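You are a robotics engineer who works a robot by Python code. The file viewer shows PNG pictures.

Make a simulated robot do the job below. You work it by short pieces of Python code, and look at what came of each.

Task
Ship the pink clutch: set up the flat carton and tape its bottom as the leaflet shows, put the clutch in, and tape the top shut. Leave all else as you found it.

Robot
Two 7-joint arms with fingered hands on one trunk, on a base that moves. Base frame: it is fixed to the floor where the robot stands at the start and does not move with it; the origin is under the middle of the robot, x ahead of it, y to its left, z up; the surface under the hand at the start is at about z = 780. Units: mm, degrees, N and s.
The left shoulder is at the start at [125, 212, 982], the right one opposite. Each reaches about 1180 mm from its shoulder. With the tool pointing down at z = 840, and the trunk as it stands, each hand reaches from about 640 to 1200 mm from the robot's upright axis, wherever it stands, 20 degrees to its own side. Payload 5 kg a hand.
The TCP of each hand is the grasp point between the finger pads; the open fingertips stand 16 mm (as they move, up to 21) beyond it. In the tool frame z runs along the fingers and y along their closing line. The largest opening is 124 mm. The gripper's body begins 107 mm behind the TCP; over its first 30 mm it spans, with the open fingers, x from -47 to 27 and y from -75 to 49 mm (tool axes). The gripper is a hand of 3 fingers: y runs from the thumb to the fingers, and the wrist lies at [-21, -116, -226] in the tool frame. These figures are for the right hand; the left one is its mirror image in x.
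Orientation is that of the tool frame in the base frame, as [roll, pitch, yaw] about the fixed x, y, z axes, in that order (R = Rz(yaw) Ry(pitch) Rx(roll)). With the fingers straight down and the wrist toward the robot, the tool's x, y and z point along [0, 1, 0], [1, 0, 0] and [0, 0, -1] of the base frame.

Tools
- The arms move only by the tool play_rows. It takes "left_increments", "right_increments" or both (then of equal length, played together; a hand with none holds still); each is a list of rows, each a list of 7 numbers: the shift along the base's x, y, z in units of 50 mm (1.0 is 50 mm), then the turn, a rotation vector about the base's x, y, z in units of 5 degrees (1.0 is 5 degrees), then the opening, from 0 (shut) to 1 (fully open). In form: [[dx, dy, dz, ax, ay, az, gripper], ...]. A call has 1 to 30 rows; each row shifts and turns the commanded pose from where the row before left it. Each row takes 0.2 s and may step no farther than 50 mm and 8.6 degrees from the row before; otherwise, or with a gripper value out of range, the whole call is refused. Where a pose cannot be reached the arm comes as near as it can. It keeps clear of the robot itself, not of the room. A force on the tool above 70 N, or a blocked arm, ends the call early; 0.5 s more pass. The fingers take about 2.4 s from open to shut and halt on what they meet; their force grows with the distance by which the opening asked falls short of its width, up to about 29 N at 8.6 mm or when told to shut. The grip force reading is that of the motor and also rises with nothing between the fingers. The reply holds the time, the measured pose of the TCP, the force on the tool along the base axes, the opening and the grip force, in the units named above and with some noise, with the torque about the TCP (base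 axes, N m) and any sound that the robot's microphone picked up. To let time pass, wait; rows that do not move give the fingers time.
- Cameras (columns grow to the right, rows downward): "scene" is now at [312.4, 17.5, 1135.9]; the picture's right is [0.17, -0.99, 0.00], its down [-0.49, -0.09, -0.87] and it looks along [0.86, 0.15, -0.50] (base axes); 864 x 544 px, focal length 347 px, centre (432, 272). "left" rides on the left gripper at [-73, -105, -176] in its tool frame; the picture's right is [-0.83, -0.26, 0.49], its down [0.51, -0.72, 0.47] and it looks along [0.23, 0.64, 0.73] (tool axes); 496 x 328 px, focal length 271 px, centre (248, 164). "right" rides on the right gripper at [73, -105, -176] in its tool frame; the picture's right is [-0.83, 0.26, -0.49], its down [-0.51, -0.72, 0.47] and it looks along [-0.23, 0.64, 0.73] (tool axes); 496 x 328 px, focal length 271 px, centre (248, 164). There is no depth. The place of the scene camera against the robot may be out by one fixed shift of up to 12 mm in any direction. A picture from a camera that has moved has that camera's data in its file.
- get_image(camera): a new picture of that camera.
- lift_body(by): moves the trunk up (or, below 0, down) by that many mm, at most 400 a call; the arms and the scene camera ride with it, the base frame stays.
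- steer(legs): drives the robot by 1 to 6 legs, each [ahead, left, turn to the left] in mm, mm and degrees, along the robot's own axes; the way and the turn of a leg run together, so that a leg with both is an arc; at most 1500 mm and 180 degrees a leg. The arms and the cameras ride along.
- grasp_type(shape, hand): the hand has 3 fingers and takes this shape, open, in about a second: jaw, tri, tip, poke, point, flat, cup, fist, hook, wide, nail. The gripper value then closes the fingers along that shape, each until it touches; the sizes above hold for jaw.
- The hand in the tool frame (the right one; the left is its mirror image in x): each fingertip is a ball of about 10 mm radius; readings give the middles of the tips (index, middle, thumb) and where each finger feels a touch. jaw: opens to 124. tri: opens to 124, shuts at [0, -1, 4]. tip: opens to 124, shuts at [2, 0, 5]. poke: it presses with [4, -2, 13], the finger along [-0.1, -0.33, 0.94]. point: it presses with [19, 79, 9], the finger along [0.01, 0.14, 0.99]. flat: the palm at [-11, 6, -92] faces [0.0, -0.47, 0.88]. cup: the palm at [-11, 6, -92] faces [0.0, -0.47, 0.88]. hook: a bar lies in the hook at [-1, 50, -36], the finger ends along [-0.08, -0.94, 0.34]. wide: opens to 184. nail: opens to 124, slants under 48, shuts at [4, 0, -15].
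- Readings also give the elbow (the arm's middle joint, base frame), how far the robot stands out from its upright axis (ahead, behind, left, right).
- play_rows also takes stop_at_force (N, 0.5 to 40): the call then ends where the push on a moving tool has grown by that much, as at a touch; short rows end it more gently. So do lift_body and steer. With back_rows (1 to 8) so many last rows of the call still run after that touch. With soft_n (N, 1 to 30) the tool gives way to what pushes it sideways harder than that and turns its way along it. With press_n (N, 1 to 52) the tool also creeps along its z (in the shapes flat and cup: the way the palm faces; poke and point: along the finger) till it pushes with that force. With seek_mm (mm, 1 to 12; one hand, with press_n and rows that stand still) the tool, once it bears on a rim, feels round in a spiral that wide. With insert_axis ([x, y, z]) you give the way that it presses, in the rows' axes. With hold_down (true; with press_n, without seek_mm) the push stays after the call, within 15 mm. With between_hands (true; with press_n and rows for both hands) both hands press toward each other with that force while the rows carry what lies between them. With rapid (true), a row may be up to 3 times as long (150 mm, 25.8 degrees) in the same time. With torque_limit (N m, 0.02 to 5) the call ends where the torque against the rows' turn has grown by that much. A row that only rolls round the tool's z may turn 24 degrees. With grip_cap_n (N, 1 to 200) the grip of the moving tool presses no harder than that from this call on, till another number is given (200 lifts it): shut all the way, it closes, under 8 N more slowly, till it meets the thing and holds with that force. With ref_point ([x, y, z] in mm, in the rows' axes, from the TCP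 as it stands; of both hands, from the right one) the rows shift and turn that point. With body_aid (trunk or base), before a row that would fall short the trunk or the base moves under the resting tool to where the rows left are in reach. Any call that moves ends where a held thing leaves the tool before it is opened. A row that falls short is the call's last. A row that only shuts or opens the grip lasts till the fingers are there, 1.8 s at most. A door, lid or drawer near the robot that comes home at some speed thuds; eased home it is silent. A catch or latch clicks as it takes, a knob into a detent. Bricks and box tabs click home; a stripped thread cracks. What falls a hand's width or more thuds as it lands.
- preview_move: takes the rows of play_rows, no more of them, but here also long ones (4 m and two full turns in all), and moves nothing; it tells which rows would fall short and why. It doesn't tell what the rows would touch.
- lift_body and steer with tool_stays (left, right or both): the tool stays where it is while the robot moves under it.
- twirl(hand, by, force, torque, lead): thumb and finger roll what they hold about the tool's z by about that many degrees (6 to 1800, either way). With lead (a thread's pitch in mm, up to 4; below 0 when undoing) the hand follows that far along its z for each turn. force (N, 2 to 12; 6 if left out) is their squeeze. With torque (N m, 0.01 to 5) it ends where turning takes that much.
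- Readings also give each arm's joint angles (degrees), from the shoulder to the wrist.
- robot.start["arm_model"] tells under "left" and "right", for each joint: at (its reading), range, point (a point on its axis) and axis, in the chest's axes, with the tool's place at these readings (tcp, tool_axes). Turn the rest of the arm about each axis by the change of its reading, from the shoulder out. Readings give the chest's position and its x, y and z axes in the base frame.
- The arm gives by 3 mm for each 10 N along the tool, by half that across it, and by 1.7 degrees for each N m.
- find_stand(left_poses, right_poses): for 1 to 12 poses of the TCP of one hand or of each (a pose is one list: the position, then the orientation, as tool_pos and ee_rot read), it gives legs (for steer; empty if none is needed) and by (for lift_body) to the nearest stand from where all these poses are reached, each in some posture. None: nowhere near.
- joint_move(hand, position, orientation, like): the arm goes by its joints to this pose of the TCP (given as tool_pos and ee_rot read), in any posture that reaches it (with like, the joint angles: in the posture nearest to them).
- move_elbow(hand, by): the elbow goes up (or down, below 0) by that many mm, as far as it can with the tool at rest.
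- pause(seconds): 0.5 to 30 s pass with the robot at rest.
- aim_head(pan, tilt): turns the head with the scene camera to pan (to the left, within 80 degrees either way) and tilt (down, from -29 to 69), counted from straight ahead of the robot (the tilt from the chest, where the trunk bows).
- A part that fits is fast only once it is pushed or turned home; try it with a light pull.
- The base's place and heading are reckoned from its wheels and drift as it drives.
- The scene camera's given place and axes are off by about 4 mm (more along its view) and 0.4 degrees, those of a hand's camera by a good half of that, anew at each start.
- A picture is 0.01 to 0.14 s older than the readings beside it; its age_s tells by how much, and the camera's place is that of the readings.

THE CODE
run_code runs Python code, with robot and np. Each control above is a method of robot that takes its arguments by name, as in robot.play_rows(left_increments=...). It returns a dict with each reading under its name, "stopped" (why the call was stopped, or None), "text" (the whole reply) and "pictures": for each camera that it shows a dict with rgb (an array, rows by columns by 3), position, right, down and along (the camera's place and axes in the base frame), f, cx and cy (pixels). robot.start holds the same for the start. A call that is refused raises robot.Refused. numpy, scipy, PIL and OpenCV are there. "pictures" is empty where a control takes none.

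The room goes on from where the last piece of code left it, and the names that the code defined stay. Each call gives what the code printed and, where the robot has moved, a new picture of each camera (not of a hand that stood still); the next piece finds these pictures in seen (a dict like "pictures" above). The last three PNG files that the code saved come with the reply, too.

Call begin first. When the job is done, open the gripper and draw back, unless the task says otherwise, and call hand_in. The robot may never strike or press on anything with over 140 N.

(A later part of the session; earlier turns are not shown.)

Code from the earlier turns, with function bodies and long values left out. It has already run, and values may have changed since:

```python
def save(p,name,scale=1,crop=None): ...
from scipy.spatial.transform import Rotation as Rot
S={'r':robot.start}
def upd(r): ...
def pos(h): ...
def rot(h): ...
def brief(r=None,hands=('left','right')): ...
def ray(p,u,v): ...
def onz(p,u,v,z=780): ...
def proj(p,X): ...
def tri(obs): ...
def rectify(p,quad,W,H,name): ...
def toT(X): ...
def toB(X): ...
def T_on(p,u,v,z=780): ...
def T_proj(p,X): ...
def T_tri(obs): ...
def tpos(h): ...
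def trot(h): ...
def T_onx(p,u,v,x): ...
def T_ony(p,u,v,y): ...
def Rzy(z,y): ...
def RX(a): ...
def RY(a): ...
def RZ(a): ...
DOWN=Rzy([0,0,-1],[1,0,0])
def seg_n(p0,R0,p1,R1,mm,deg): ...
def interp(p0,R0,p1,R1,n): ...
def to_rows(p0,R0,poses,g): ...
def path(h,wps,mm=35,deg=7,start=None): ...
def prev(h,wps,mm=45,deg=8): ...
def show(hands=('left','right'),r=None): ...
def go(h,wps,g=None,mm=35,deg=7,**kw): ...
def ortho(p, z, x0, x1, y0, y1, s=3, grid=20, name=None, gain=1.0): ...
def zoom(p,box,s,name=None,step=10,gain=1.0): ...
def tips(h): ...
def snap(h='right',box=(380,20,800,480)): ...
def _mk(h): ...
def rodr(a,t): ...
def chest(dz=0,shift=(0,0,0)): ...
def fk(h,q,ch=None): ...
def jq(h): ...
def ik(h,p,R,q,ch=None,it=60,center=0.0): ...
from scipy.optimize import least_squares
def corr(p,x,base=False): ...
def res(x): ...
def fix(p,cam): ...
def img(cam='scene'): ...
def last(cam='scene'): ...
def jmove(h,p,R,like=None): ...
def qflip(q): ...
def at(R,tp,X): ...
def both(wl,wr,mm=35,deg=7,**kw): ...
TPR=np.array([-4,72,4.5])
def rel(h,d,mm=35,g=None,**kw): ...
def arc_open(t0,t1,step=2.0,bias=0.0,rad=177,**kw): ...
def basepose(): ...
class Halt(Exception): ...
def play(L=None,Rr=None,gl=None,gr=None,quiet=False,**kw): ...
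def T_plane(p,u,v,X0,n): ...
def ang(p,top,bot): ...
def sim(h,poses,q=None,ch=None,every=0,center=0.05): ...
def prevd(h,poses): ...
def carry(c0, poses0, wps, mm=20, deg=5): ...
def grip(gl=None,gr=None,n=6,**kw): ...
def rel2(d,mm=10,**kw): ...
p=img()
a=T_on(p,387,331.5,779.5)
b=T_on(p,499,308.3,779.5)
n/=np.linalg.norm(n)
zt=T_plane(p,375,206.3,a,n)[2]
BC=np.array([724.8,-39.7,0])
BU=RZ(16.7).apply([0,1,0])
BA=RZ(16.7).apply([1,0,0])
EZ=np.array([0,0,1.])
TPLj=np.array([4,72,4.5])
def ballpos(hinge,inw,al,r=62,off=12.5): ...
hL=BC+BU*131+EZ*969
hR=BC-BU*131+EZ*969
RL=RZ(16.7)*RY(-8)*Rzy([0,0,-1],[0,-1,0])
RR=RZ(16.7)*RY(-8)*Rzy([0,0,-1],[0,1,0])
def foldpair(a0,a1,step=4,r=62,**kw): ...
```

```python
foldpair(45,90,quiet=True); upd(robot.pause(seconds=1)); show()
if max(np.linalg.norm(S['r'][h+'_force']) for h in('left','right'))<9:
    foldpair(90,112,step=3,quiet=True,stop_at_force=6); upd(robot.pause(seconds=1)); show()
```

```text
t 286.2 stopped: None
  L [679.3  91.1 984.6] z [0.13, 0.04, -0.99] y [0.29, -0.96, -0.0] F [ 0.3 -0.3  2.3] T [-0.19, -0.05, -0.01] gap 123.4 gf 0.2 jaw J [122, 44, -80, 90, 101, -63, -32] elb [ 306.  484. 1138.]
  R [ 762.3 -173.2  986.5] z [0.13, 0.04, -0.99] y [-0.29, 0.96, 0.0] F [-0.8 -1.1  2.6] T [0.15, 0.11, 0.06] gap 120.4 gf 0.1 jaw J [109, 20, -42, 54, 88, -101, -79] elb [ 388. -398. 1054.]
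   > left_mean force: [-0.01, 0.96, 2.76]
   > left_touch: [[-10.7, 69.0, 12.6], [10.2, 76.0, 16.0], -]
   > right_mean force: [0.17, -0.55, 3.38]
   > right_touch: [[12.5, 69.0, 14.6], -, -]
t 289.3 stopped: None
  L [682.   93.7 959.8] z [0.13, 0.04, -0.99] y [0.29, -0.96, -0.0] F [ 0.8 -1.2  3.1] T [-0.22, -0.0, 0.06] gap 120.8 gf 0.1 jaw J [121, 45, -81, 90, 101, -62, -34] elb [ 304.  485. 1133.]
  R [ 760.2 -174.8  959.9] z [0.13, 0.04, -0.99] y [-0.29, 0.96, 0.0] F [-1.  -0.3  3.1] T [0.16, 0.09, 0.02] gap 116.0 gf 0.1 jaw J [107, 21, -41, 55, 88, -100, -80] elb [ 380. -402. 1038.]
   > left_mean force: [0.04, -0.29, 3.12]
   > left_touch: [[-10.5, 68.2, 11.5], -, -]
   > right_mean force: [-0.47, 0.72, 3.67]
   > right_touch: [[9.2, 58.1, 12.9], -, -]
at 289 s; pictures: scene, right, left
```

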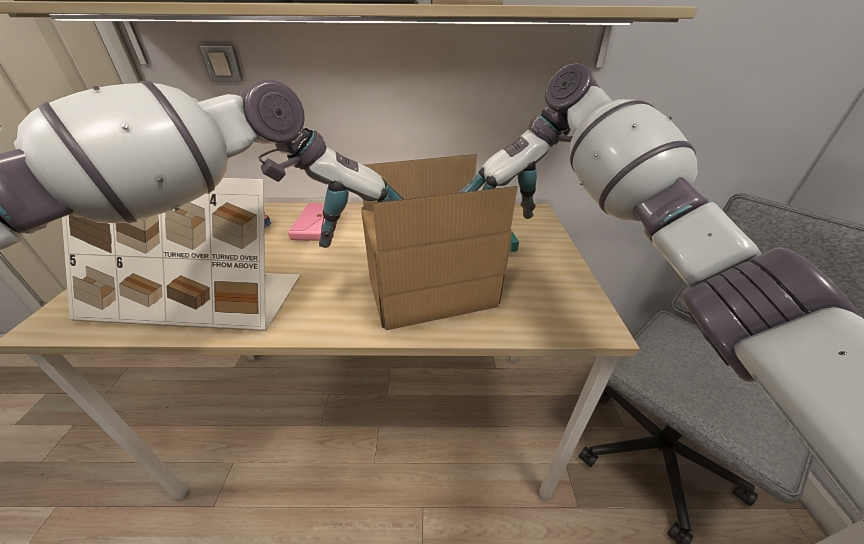

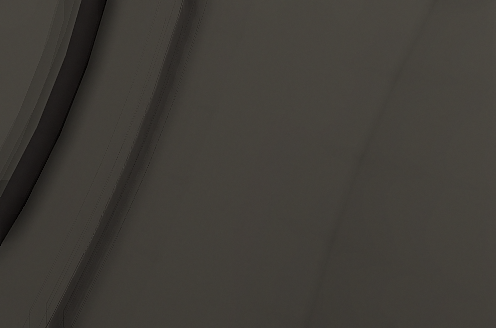

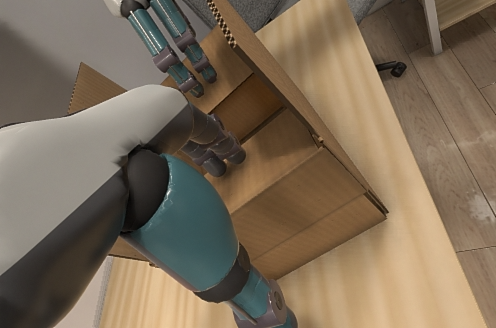

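```python
foldpair(112,70,quiet=True)
both([at(RL,TPLj,ballpos(hL,-BU,70)+[0,0,30]),at(RL,TPLj,hL+BU*20+[0,0,120])],[at(RR,TPR,ballpos(hR,BU,70)+[0,0,30]),at(RR,TPR,hR-BU*20+[0,0,110])],mm=15)
pL=img('left'); zoom(pL,(130,0,420,260),3.5,'a.png',20)
```

```text
t 296.5 stopped: None
  L [ 657.3  174.4 1093. ] z [0.13, 0.04, -0.99] y [0.28, -0.96, -0.0] F [-0.1  0.2  0.6] T [-0.01, -0.01, 0.0] gap 122.6 gf 0.1 jaw J [129, 50, -76, 89, 108, -73, -37] elb [ 268.  519. 1181.]
  R [ 785.1 -255.8 1084.1] z [0.14, 0.04, -0.99] y [-0.29, 0.96, -0.0] F [ 0.2 -0.   0.2] T [-0.04, 0.01, -0.02] gap 118.2 gf 0.0 jaw J [121, 20, -42, 38, 88, -109, -87] elb [ 396. -393. 1150.]
at 296 s; pictures: scene, right, left, a.png
```

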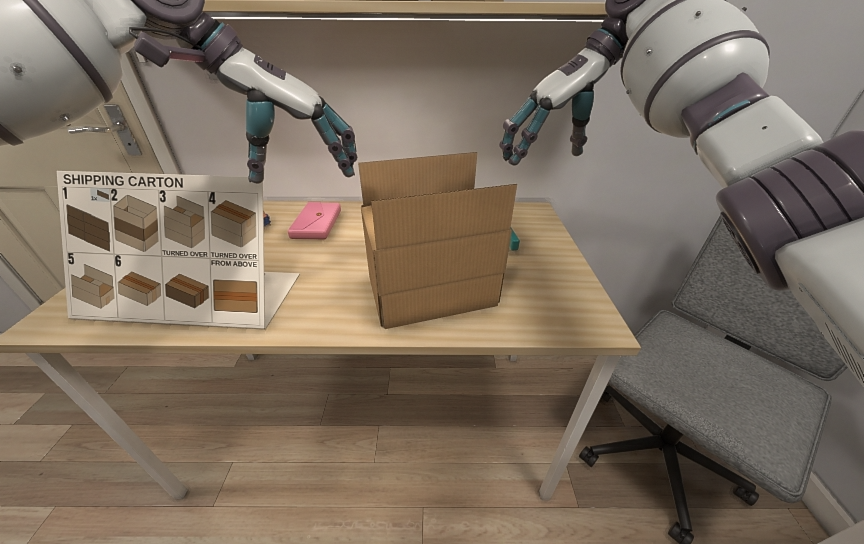

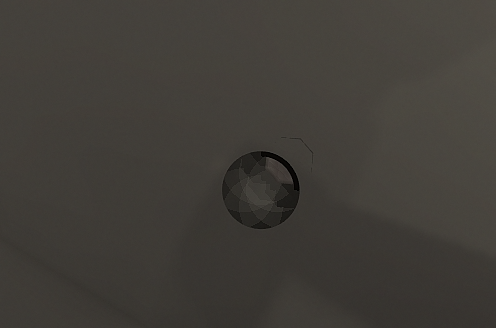

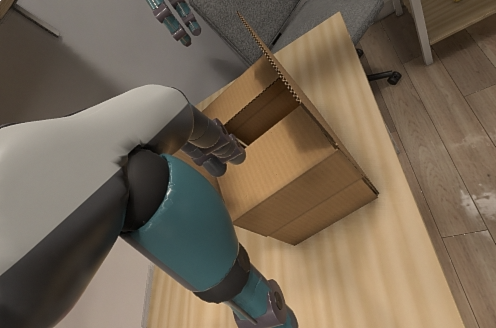

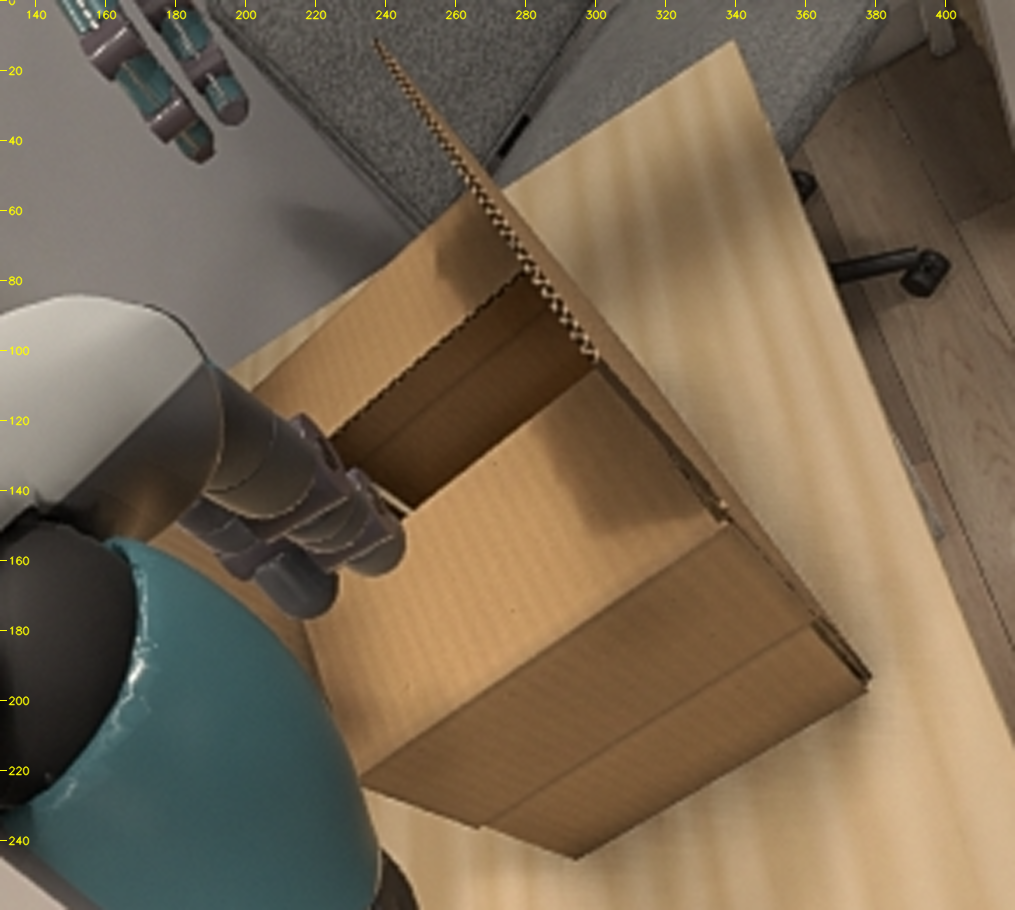

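```python
def gunframe(n,phi):
    s=np.cross(EZ,n);a=np.radians(phi);return s,EZ*np.cos(a)+s*np.sin(a),-s*np.cos(a)+EZ*np.sin(a)
def gunpose(c,n,phi,sgn=1,gg=200,tt=31,ww=4):
    s,g,t=gunframe(n,phi);return (np.array(c)+gg*g+tt*t-ww*n,Rzy(n,sgn*t))
def tape_path(C,nang,top,sgn,p0=-45,p1=25,p2=75):
    n=RZ(nang).apply([1,0,0]);s=np.cross(EZ,n);C=np.array([C[0],C[1],0.]);H=132.5
    key=[(-H-12,top-55,p0),(-H-12,top,p0),(-H,top+12,p1),(0,top+12,p1),(H,top+12,p1),(H+12,top,p2),(H+12,top-60,p2)]
    out=[]
    for a,b in zip(key[:-1],key[1:]):
        for f in np.linspace(0,1,6)[1:]:
            u,z,ph=np.array(a)*(1-f)+np.array(b)*f; out.append(gunpose(C+s*u+EZ*z,n,ph,sgn))
    return [gunpose(C+s*key[0][0]+EZ*key[0][1],n,p0,sgn)]+out
def clear(h,q,ch):
    p,R,ax,pt=fk(h,q,ch);m=1e9;which=''
    sph=[(pt[5],65),(p+R@np.array([73 if h=='right' else -73,-105,-176]),30)]+[(pt[3]+(pt[5]-pt[3])*f,r) for f,r in((0,65),(.3,60),(.6,80),(.8,60))]+[(pt[1]+(pt[3]-pt[1])*f,65) for f in(.5,.8)]
    for nm,lo,hi in(('table',(558,-442,750),(1240,820,780)),('shelf',(897,-518,1292),(1240,900,1320)),('leaf',(690,290,780),(760,740,1052)),('leaf2',(610,290,780),(700,740,920))):
        for c,r in sph:
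            d=np.linalg.norm(np.maximum(0,np.maximum(np.array(lo)-c,c-np.array(hi))))-r
            if d<m:m,which=d,nm
    return m,which
qnom=np.array([70,40,-40,95,60,-45,-40.])
for sgn in (1,-1):
  for nang in (30,60,90):
    for top in (974,885):
        ps=tape_path((740,-40),nang,top,sgn);ch=chest()
        best=None
        for q7 in (-120,-40,40,120):
            q=qnom.copy();q[6]=q7
            q,e1,e2,_=ik('right',*ps[0],q,ch,it=60,center=0.05)
            Q,w=sim('right',ps,q,ch)
            if best is None or w<best[1]-1: best=(Q,w)
        Q,w=best;cl=min(clear('right',q,ch) for q in Q)
        print(sgn,nang,top,'err %.0f'%w,'min',Q.min(0).round(),'max',Q.max(0).round(),'clear %.0f %s'%cl)
```

```text
1 30 974 err 0 min [ 71.  -7. -68.  88. -82. -74. 103.] max [ 84.   7.  11. 113.   6. -47. 118.] clear 141 table
1 30 885 err 0 min [ 60.  -8. -69.  86. -94. -66. 104.] max [ 77.   6.  13. 111.   6. -37. 124.] clear 80 table
1 60 974 err 0 min [ 42.   8. -38.  46. -31. -55.  70.] max [104.  22. -20. 131.  58.   6.  98.] clear 42 shelf
1 60 885 err 0 min [ 35.   6. -34.  43. -26. -50.  60.] max [ 99.  21. -20. 127.  62.  19.  95.] clear 105 table
1 90 974 err 93 min [  48.    4. -146.   17. -140.  -46. -172.] max [ 133.   58.   -5.  136.   30.   57. -116.] clear 2 shelf
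1 90 885 err 288 min [  89.   -3.  -38.    2.   88. -115.  -99.] max [119.   2.  26.   3. 164. -56.  49.] clear -80 table
-1 30 974 err 0 min [  86.   10.  -79.   51.   34.  -77. -136.] max [ 109.   22.   10.  112.  120.  -61. -103.] clear 81 table
-1 30 885 err 0 min [  82.   10.  -79.   43.   24.  -74. -144.] max [  98.   20.   13.  113.  121.  -58. -106.] clear 14 table
-1 60 974 err 141 min [  90.   11.  -64.   17.   60. -101. -168.] max [ 119.   34.  -10.  132.  132.  -60. -136.] clear 27 shelf
-1 60 885 err 157 min [  80.   11.  -68.   17.   53. -101. -172.] max [ 114.   35.   -9.  131.  132.  -54. -140.] clear 63 table
-1 90 974 err 247 min [  67.    4.  -24.   23.   93. -115. -172.] max [ 120.   25.   -6.  131.  131. -100. -124.] clear 5 shelf
-1 90 885 err 251 min [  45.    5.  -22.   23.   91. -115. -172.] max [ 113.   29.   -7.  132.  130.  -99. -129.] clear 77 shelf
at 296 s; pictures: none, as the robot has not moved
```

```python
for nang in (65,75,90):
  for dx,dy in ((0,0),(70,0),(70,60),(140,60)):
    out=[]
    for top in (974,885):
        ps=tape_path((730,-40),nang,top,1);ch=chest(shift=(dx,dy,0))
        q=np.array([100,15,-25,60,50,-20,80.])
        q,e1,e2,_=ik('right',*ps[0],q,ch,it=60,center=0.05)
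        Q,w=sim('right',ps,q,ch);cl=min(clear('right',q,ch) for q in Q)
        out.append('err %.0f J2 %.0f..%.0f J4 %.0f..%.0f J6 %.0f..%.0f J7 %.0f..%.0f clr %.0f %s'%(w,Q[:,1].min(),Q[:,1].max(),Q[:,3].min(),Q[:,3].max(),Q[:,5].min(),Q[:,5].max(),Q[:,6].min(),Q[:,6].max(),*cl))
    print(nang,dx,dy,' | '.join(out))
```

```text
65 0 0 err 0 J2 10..25 J4 39..133 J6 -55..9 J7 62..91 clr 32 shelf | err 0 J2 9..25 J4 35..129 J6 -50..20 J7 53..87 clr 109 table
65 70 0 err 0 J2 10..25 J4 63..142 J6 -62..7 J7 64..102 clr 32 shelf | err 0 J2 9..25 J4 61..138 J6 -56..20 J7 55..98 clr 90 table
65 70 60 err 1 J2 16..31 J4 61..144 J6 -62..10 J7 58..98 clr 32 shelf | err 0 J2 14..31 J4 59..140 J6 -56..23 J7 49..94 clr 99 table
65 140 60 err 44 J2 20..31 J4 78..144 J6 -67..11 J7 66..106 clr 32 shelf | err 22 J2 17..31 J4 76..144 J6 -61..24 J7 56..102 clr 65 table
75 0 0 err 23 J2 8..35 J4 17..133 J6 -56..18 J7 49..80 clr 14 shelf | err 34 J2 7..37 J4 17..129 J6 -52..30 J7 25..67 clr 102 shelf
75 70 0 err 0 J2 15..35 J4 48..142 J6 -60..16 J7 49..88 clr 14 shelf | err 0 J2 15..38 J4 45..138 J6 -56..28 J7 39..83 clr 94 table
75 70 60 err 0 J2 19..45 J4 46..143 J6 -62..22 J7 43..84 clr 14 shelf | err 0 J2 18..48 J4 43..139 J6 -58..34 J7 34..78 clr 95 table
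75 140 60 err 36 J2 24..40 J4 67..144 J6 -65..21 J7 65..96 clr 14 shelf | err 15 J2 24..44 J4 65..144 J6 -60..33 J7 45..91 clr 89 table
90 0 0 err 94 J2 4..32 J4 18..127 J6 -64..-22 J7 -50..63 clr 6 shelf | err 104 J2 3..27 J4 20..123 J6 -68..-28 J7 -60..58 clr 91 table
90 70 0 err 14 J2 5..42 J4 17..137 J6 -66..-11 J7 -51..65 clr 6 shelf | err 357 J2 -6..3 J4 2..2 J6 -115..-62 J7 -102..48 clr -80 table
90 70 60 err 397 J2 0..7 J4 2..2 J6 -115..-68 J7 -90..51 clr -65 table | err 375 J2 0..7 J4 2..2 J6 -115..-65 J7 -97..46 clr -80 table
90 140 60 err 3 J2 6..40 J4 49..144 J6 -68..-25 J7 -48..77 clr 6 shelf | err 0 J2 5..34 J4 46..140 J6 -73..-30 J7 -59..72 clr 67 table
at 296 s; pictures: none, as the robot has not moved
```

```python
Rp=RZ(16.7)*DOWN
gp=BC-BA*90+EZ*1022
rel('left',[-60,70,30],quiet=True)
go('right',[(gp+[0,-40,75],RZ(30)*Rp),(gp+[0,0,70],Rp)],g=0.45,mm=25,deg=6)
go('right',[(gp,Rp)],mm=12,stop_at_force=5)
grip(None,0,n=3,grip_cap_n=20)
```

```text
t 301.1 stopped: None
  R [ 638.6  -66.9 1092.9] z [0.0, 0.0, -1.0] y [0.96, 0.28, 0.0] F [-0.   0.7  0.3] T [-0.0, -0.02, 0.03] gap 55.7 gf 0.0 jaw J [109, 26, -47, 102, 53, -102, 40] elb [ 375. -433. 1051.]
t 304.2 stopped: None
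  R [ 638.1  -64.4 1018.7] z [-0.0, 0.0, -1.0] y [0.96, 0.29, -0.0] F [ 0.6 -1.4  0.2] T [0.01, 0.01, -0.01] gap 55.7 gf 0.1 jaw J [103, 28, -49, 105, 50, -97, 40] elb [ 358. -445. 1006.]
t 307.4 stopped: None
  R [ 638.2  -64.3 1018.3] z [-0.0, 0.0, -1.0] y [0.96, 0.29, -0.0] F [ 0.4 -0.8  0.6] T [0.05, -0.05, 0.04] gap 2.1 gf 19.9 jaw J [103, 28, -49, 105, 50, -97, 40] elb [ 355. -446. 1008.]
   > left_mean force: [-0.16, -0.07, -0.17]
   > right_mean force: [0.16, 0.13, -0.03]
   > right_touch: [[8.8, 3.0, 4.2], [-16.3, 3.0, 5.5], [-0.2, 0.5, 3.0]]
at 307 s; pictures: scene, right, left
```

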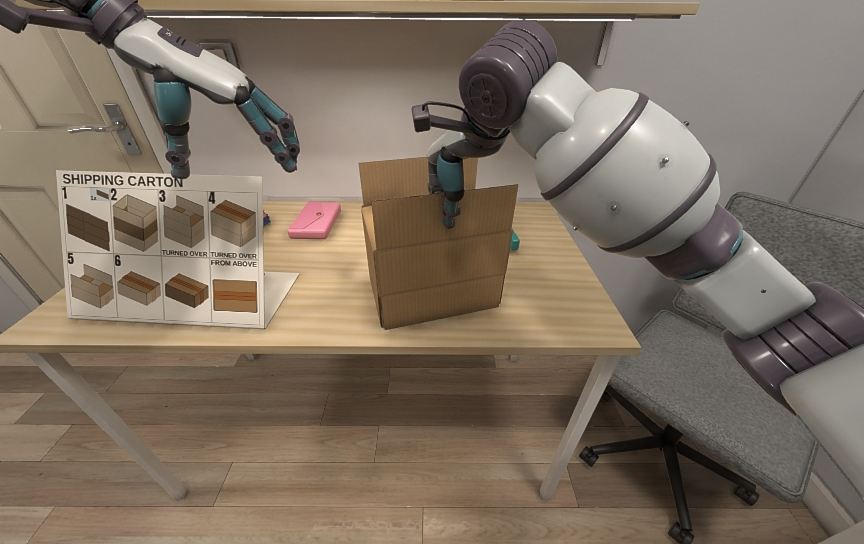

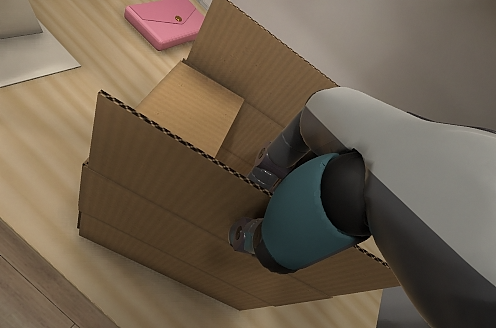

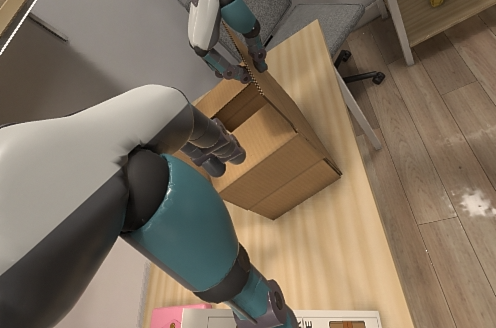

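```python
c0=np.array([BC[0],BC[1],tpos('right')[2]])
(cr,)=carry(c0,[(tpos('right'),trot('right'))],[(c0+[0,0,1.5],Rot.identity()),(c0+[7,-12,1.5],RZ(49))],mm=10,deg=2)
play(Rr=cr)
grip(None,0.4,n=2)
p=img(); zoom(p,(330,130,550,360),4.5,'a.png',10)
```

```text
t 313.1 stopped: None
  R [ 692.7 -134.5 1020.8] z [0.0, -0.0, -1.0] y [0.41, 0.91, -0.0] F [ 0.1  0.2 -0.7] T [0.02, 0.01, -0.06] gap 2.0 gf 20.2 jaw J [104, 29, -42, 84, 80, -89, -22] elb [ 352. -462. 1019.]
   > right_touch: [[10.1, 3.5, 3.6], [-14.3, 1.0, 5.5], [-0.1, 0.1, 3.5]]
t 315.0 stopped: None
  R [ 692.6 -134.5 1021.1] z [0.0, -0.0, -1.0] y [0.41, 0.91, -0.0] F [-0.2 -0.6 -0.6] T [-0.01, -0.0, 0.01] gap 50.6 gf 0.1 jaw J [104, 29, -42, 84, 80, -89, -22] elb [ 351. -463. 1022.]
   > left_mean force: [-0.26, 0.03, 0.06]
   > right_mean force: [0.13, -0.06, -0.2]
at 315 s; pictures: scene, right, a.png
```

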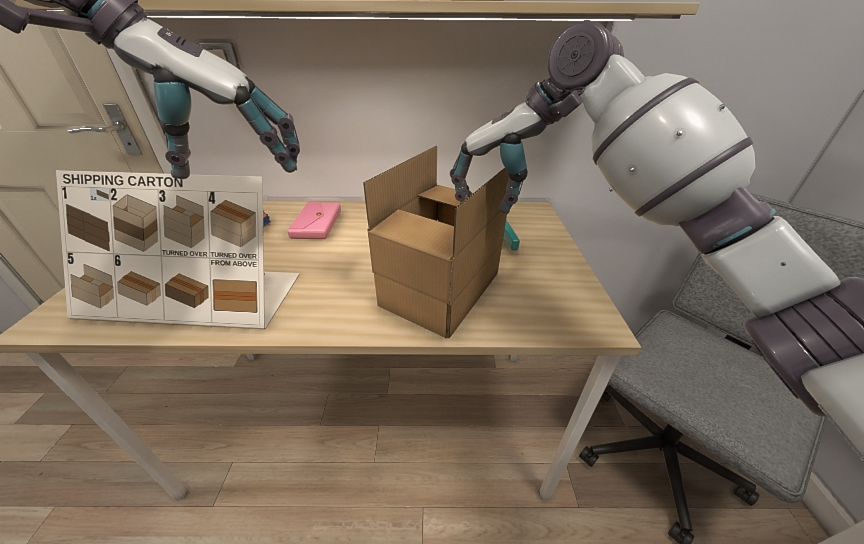

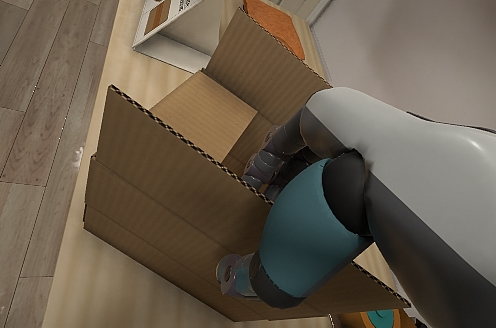

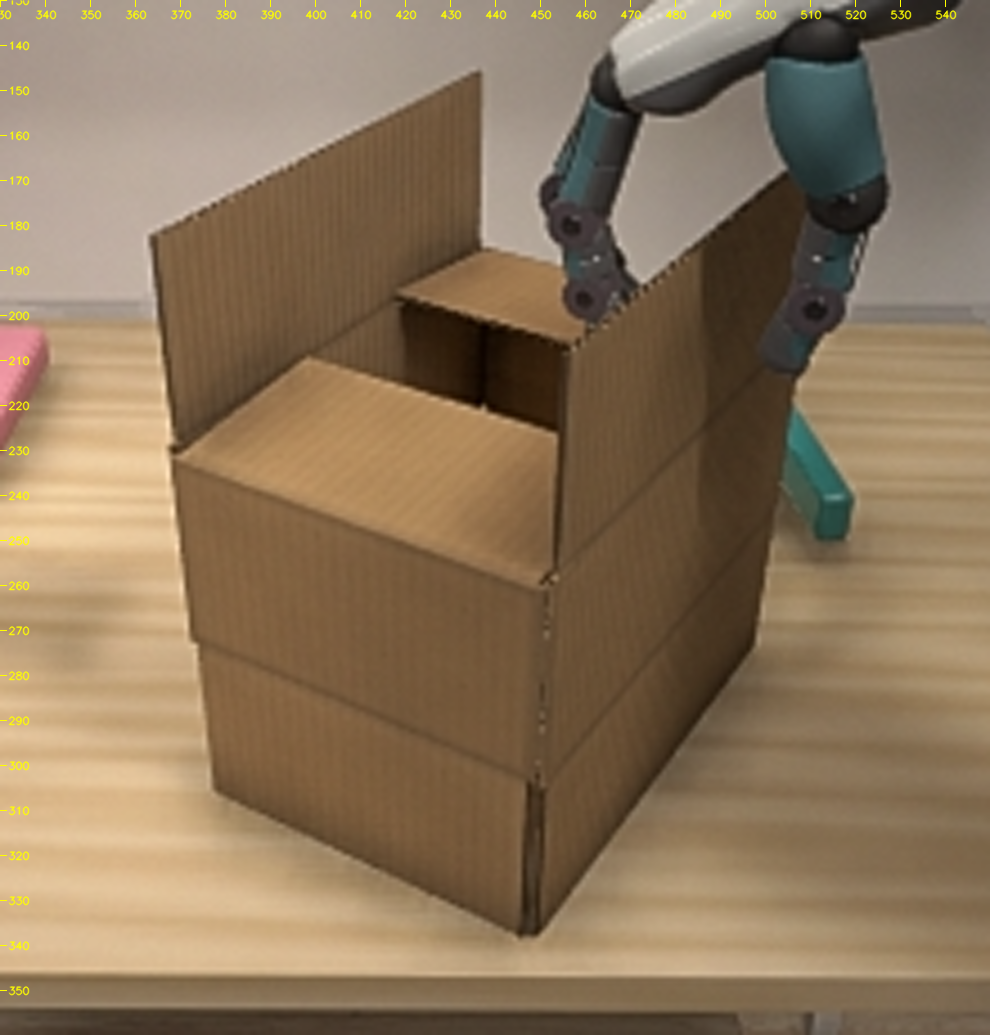

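```python
def fitbox(obs,x0):
    # obs: (p,u,v,(su,sn,z)) ; box frame: s along seam toward near end, n toward left
    def r(x):
        n=RZ(x[2]).apply([1,0,0]);s=np.cross(EZ,n)
        return np.concatenate([T_proj(p,np.array([x[0],x[1],0])+s*q[0]+n*q[1]+EZ*q[2])-[u,v] for p,u,v,q in obs])
    so=least_squares(r,x0);print('box',so.x,'res',so.fun.round(1));return so.x
def setbox(x):
    global BC,BN,BS,BX
    BX=np.array(x);BC=np.array([x[0],x[1],0.]);BN=RZ(x[2]).apply([1,0,0]);BS=np.cross(EZ,BN)
pR=last('right')
setbox(fitbox([(p,363.5,182.5,(126,90,1061.5)),(p,437,145.7,(-126,90,1061.5)),(p,457,207.5,(126,-90,1061.5)),(p,450,337.5,(126,-91,779.5)),(p,498,273,(-126,-91,779.5)),(p,377.5,305.5,(132,85,783)),(p,445.5,337.7,(132,-85,783)),(pR,111,86,(126,-90,1061.5)),(pR,410,306,(-126,-90,1061.5))],[730,-50,65]))
hL=BC+BN*89.5+EZ*972;hR=BC-BN*89.5+EZ*972
RL=RZ(3)*RY(-15)*Rzy([0,0,-1],[0,-1,0]); RR=RZ(BX[2]-90)*RY(-5)*Rzy([0,0,-1],[0,1,0])
TPLj=np.array([4,72,4.5])
rel('right',[0,0,65],mm=20,quiet=True)
wl=[at(RL,TPLj,ballpos(hL,-BN,0,off=35)+[0,0,60]),at(RL,TPLj,ballpos(hL,-BN,0,off=30))]
wr=[at(RR,TPR,ballpos(hR,BN,0,off=35)+[0,0,60]),at(RR,TPR,ballpos(hR,BN,0,off=25))]
sim('left',path('left',wl),every=3);sim('right',path('right',wr),every=3)
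```

```text
box [735.  -60.6  59.1] res [-0.1  0.2  0.7 -0.3 -1.3 -0.3 -0.3 -0.4  0.8 -0.2  0.3  0.8  0.2 -1.1  0.2  1.4 -2.  -0.3]
0 [129.  56. -73.  92. 111. -77. -41.] err 0 0 elb [ 231.  552. 1180.] wr [ 581.  335. 1344.]
3 [126.  44. -70.  79. 107. -78. -49.] err 0 0 elb [ 303.  484. 1171.] wr [ 663.  283. 1333.]
6 [126.  31. -68.  61. 105. -80. -62.] err 0 0 elb [ 363.  394. 1169.] wr [ 746.  231. 1321.]
8 [121.  33. -67.  65. 102. -76. -62.] err 0 0 elb [ 359.  405. 1132.] wr [ 744.  227. 1261.]
0 [109.  32. -43.  85.  83. -92. -19.] err 0 0 elb [ 350. -482. 1060.] wr [ 641. -267. 1316.]
3 [109.  44. -45.  97.  86. -88. -14.] err 0 0 elb [ 295. -563. 1072.] wr [ 572. -327. 1325.]
5 [105.  45. -48.  99.  84. -83. -14.] err 0 0 elb [ 283. -571. 1051.] wr [ 577. -319. 1265.]
at 316 s; pictures: scene, right
```

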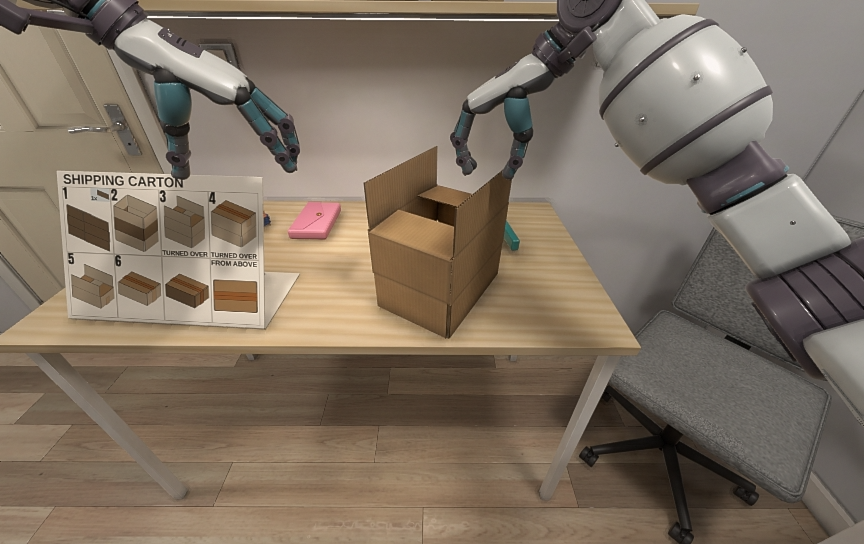

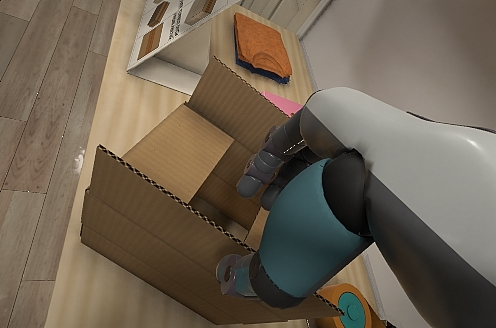

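```python
both(wl,wr,gl=1,gr=1,mm=25,deg=6,quiet=True)
def foldpair(a0,a1,step=4,r=60,dr=0,**kw):
    als=np.linspace(a0,a1,int(abs(a1-a0)/step)+1)
    return play(L=[at(RL,TPLj,ballpos(hL,-BN,a,r+dr*a/90)) for a in als],Rr=[at(RR,TPR,ballpos(hR,BN,a,r+dr*a/90)) for a in als],**kw)
foldpair(-8,50,quiet=True); upd(robot.pause(seconds=1)); show()
```

```text
t 323.8 stopped: None
  L [ 753.    54.2 1025.7] z [0.26, 0.01, -0.97] y [0.06, -1.0, 0.01] F [3.2 2.  4.4] T [-0.27, -0.01, 0.2] gap 118.5 gf 0.1 jaw J [124, 34, -77, 74, 106, -68, -54] elb [ 352.  413. 1152.]
  R [ 667.1 -166.6 1024.2] z [0.09, -0.04, -1.0] y [0.51, 0.86, 0.01] F [-1.9 -3.   4.6] T [0.22, -0.11, 0.05] gap 114.1 gf 0.0 jaw J [101, 35, -42, 94, 75, -87, -14] elb [ 321. -505. 1008.]
   > left_mean force: [4.06, 2.16, 4.54]
   > left_touch: [[-14.0, 69.0, 14.0], -, -]
   > right_mean force: [-1.81, -1.85, 4.38]
   > right_touch: [[13.8, 75.4, 12.1], [-9.6, 74.3, 16.1], -]
at 324 s; pictures: scene, right, left
```

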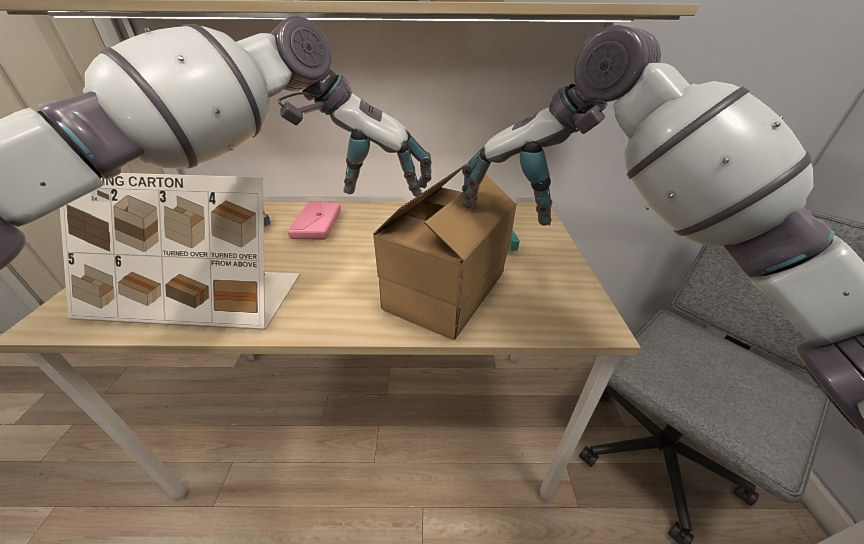

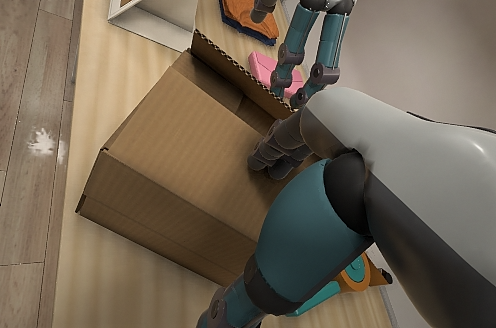

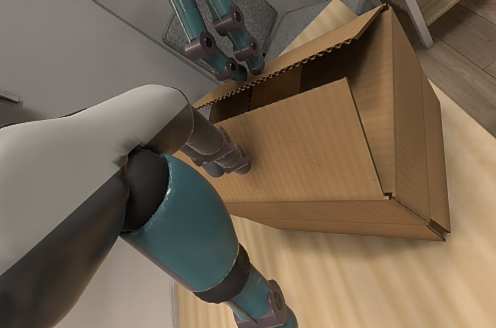

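```python
p=img(); zoom(p,(350,150,550,350),5,'a.png',10)
```

```text
at 326 s; pictures: a.png
```

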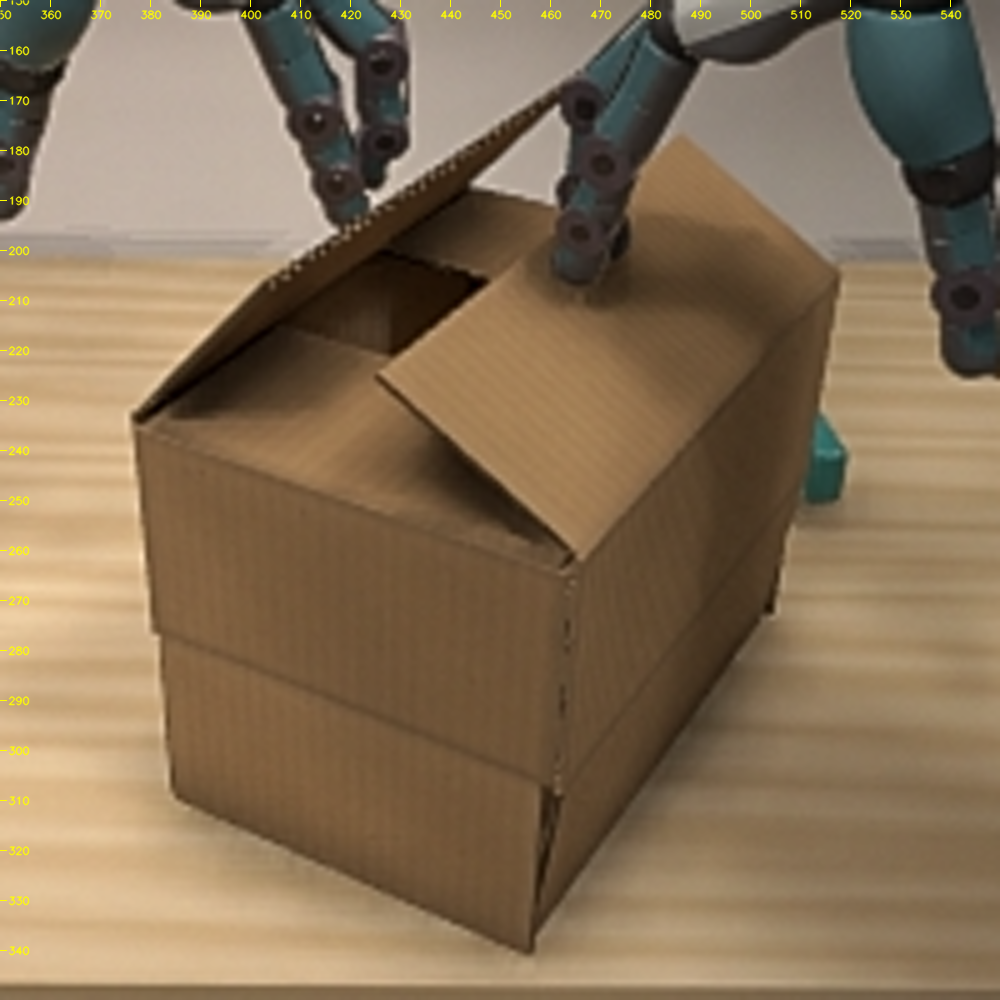

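```python
old=BC.copy()
setbox(fitbox([(p,376.5,232.5,(131,91,970)),(p,466,261.5,(131,-91,970)),(p,517.5,204,(-131,-91,970)),(p,385,309,(132,85,779.5)),(p,456,340.5,(132,-85,779.5)),(p,381,276.5,(132,90,869)),(p,462,308.5,(132,-91,868))],BX))
for h,tp,sg in(('left',[-9,71,4.4],1),('right',TPR,-1)):
    d=tpos(h)+trot(h).apply(tp)-(BC+sg*BN*89.5+EZ*969.5); print(h,'in',-sg*d@BN,'up',d[2],'s',d@BS,'r',np.hypot(d@BN,d[2]),'ang',np.degrees(np.arctan2(-sg*d@BN,d[2])))
```

```text
box [729.4 -78.7  60. ] res [ 0.1  0.5 -1.1  0.1  0.5 -1.6  1.4  1.3  0.1 -0.2  0.2  0.3 -0.7 -0.5]
left in 25.85265931027456 up 49.953031214452835 s 12.888293733444389 r 56.24646940853466 ang 27.363343134949776
right in 54.13773594234112 up 51.22968861351569 s 4.550425148483669 r 74.53439104467436 ang 46.580911305934855
at 326 s; pictures: none, as the robot has not moved
```

```python
hL=BC+BN*89.5+EZ*969.5+BS*13;hR=BC-BN*89.5+EZ*969.5+BS*4.5
TPLi=np.array([-9,71,4.4])
fs=np.linspace(0,1,13)[1:]
play(L=[at(RL,TPLi,ballpos(hL,-BN,40+44*f,55+5*f,11.5)) for f in fs],Rr=[at(RR,TPR,ballpos(hR,BN,56+28*f,73.5-6*f,12.5)) for f in fs],quiet=True)
upd(robot.pause(seconds=1)); show()
p=img(); zoom(p,(350,150,550,350),5,'a.png',10)
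```

```text
t 331.8 stopped: None
  L [737.1  26.3 994.8] z [0.25, 0.0, -0.97] y [0.04, -1.0, 0.01] F [ 2.2 -1.5  5.3] T [-0.44, 0.01, 0.14] gap 116.6 gf 0.0 jaw J [122, 34, -79, 78, 105, -64, -52] elb [ 352.  414. 1141.]
  R [ 676.5 -155.5  992.6] z [0.08, -0.04, -1.0] y [0.51, 0.86, 0.0] F [0.3 1.4 3.7] T [0.25, -0.2, 0.05] gap 116.1 gf 0.0 jaw J [100, 34, -43, 93, 74, -84, -15] elb [ 322. -500.  995.]
   > left_mean force: [1.48, -0.8, 5.92]
   > left_touch: [[-13.0, 71.4, 13.6], -, -]
   > right_mean force: [0.5, 0.51, 3.48]
   > right_touch: [-, [-10.5, 75.5, 15.2], -]
at 332 s; pictures: scene, right, left, a.png
```

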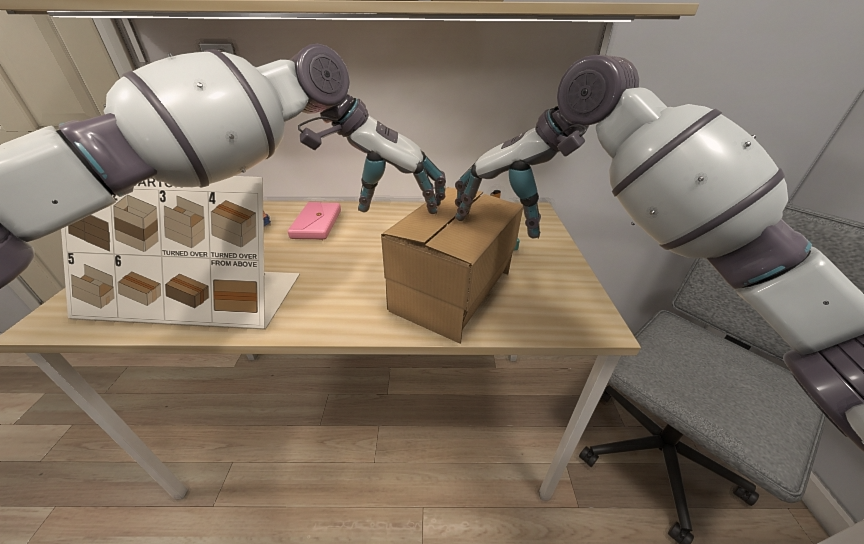

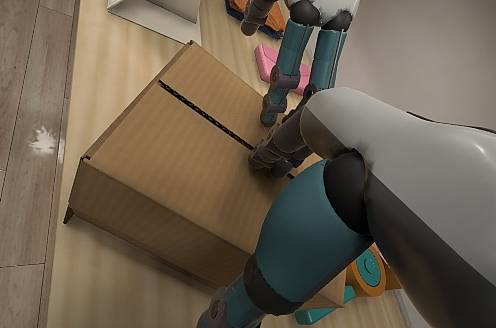

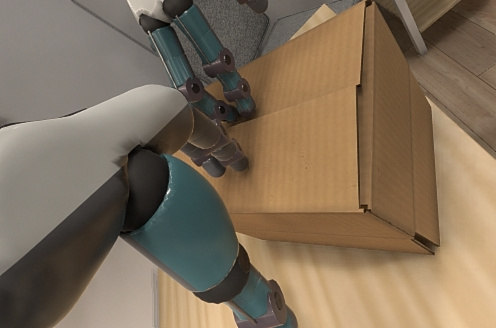

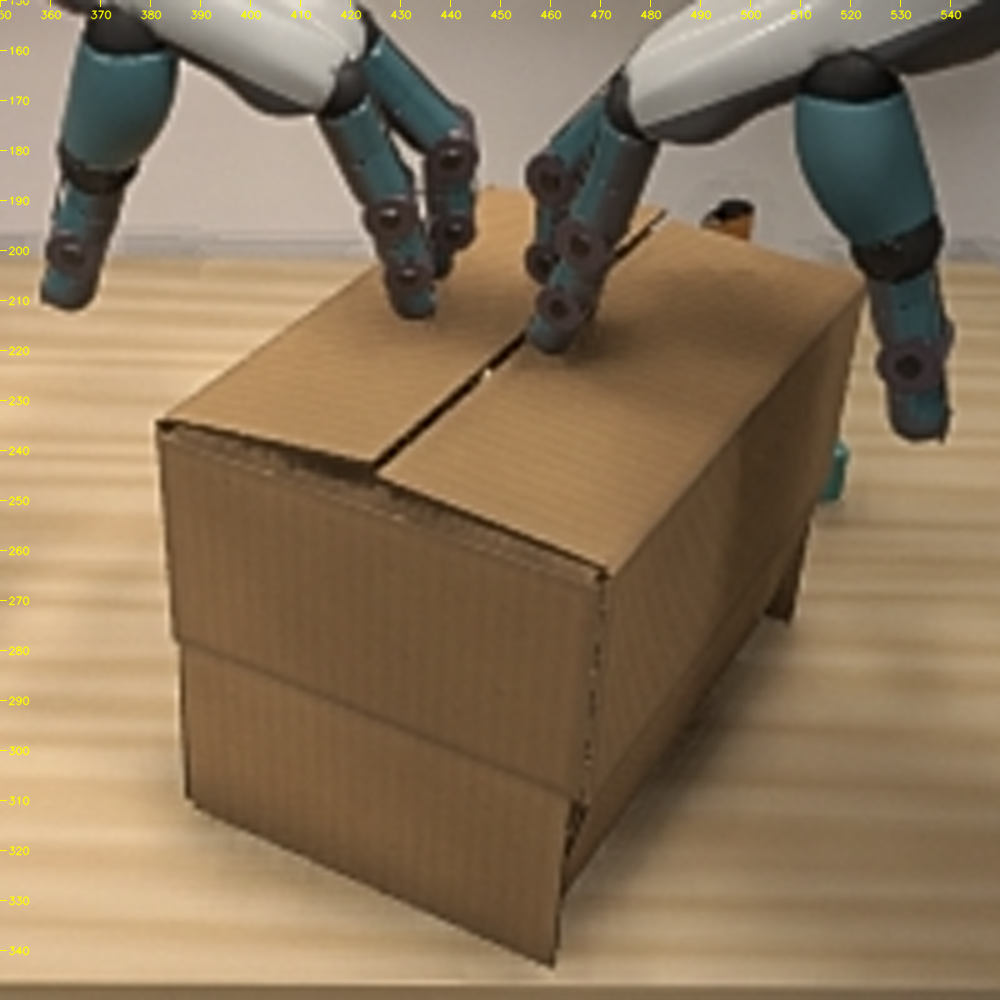

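```python
for i in range(3):
    rel2([0,0,-3],mm=1.5,quiet=True); upd(robot.pause(seconds=0.7)); r=S['r']
    print(tpos('left'),tpos('right'),r['left_mean force'],r['right_mean force'])
    if r['left_mean force'][2]+r['right_mean force'][2]>14: break
show()
p=img(); zoom(p,(350,150,550,350),5,'a.png',10)
```

```text
[736.2  26.4 991.1] [ 675.6 -154.5  990.6] [1.69, 0.93, 4.73] [0.75, 0.13, 2.65]
[736.4  26.2 988.9] [ 673.2 -156.4  988.1] [0.56, 2.03, 7.22] [1.3, 0.36, 2.54]
[736.7  26.7 988.6] [ 674.  -155.   987.5] [0.46, 3.54, 10.72] [-1.44, -1.42, 6.65]
t 338.8 stopped: None
  L [736.7  26.7 988.6] z [0.26, -0.01, -0.97] y [0.04, -1.0, 0.02] F [ 0.1  4.  10.2] T [-0.66, 0.05, -0.03] gap 116.4 gf 0.0 jaw J [122, 34, -78, 78, 105, -64, -52] elb [ 354.  415. 1131.]
  R [ 674.  -155.   987.5] z [0.08, -0.04, -1.0] y [0.52, 0.86, 0.01] F [-0.7 -2.3  6.1] T [0.31, -0.29, -0.12] gap 115.7 gf 0.0 jaw J [99, 35, -43, 94, 73, -84, -15] elb [ 319. -502.  993.]
   > left_mean force: [0.46, 3.54, 10.72]
   > left_touch: [[-14.0, 70.5, 14.3], -, -]
   > right_mean force: [-1.44, -1.42, 6.65]
   > right_touch: [-, [-10.0, 74.8, 16.2], -]
at 339 s; pictures: scene, right, left, a.png
```

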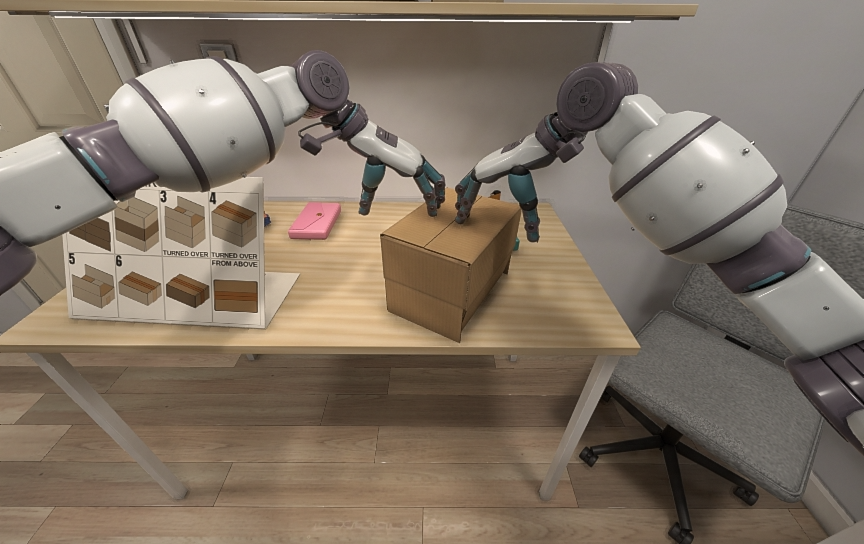

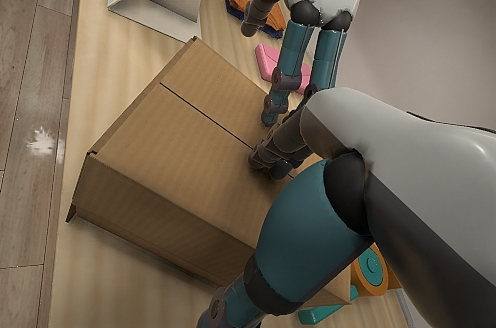

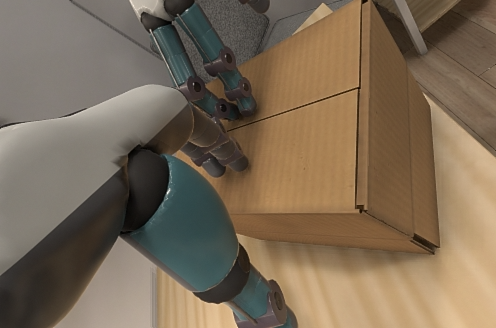

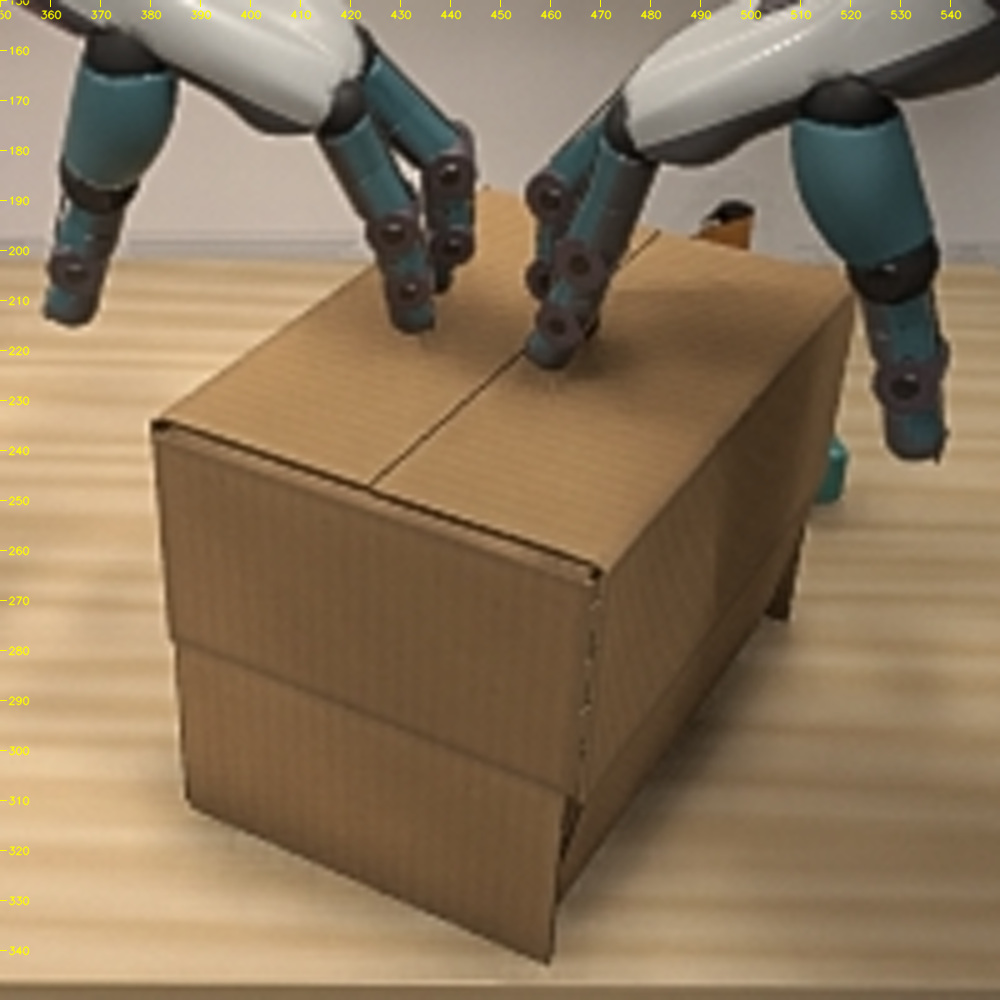

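```python
pl,pr=tpos('left'),tpos('right')
both([(pl+[0,0,22]+BN*2,None),(pl+[0,0,50]+BN*12,None),(pl+[0,0,90]+BN*30+[-40,0,0],None)],[(pr+[0,0,22]-BN*2,None),(pr+[0,0,50]-BN*12,None),(pr+[0,0,80]-BN*40,None)],mm=6)
p=img(); zoom(p,(350,150,550,350),5,'a.png',10)
```

```text
t 345.0 stopped: None
  L [ 714.2   52.7 1073. ] z [0.25, 0.02, -0.97] y [0.04, -1.0, -0.01] F [ 0.2 -0.6 -0.1] T [0.0, -0.04, -0.02] gap 117.6 gf 0.1 jaw J [127, 37, -76, 80, 106, -71, -49] elb [ 342.  434. 1174.]
  R [ 653.5 -189.5 1060.5] z [0.07, -0.05, -1.0] y [0.51, 0.86, -0.01] F [-0.1  0.7  0.1] T [-0.02, -0.02, 0.02] gap 114.6 gf 0.0 jaw J [103, 37, -40, 95, 78, -91, -14] elb [ 318. -520. 1028.]
at 345 s; pictures: scene, right, left, a.png
```

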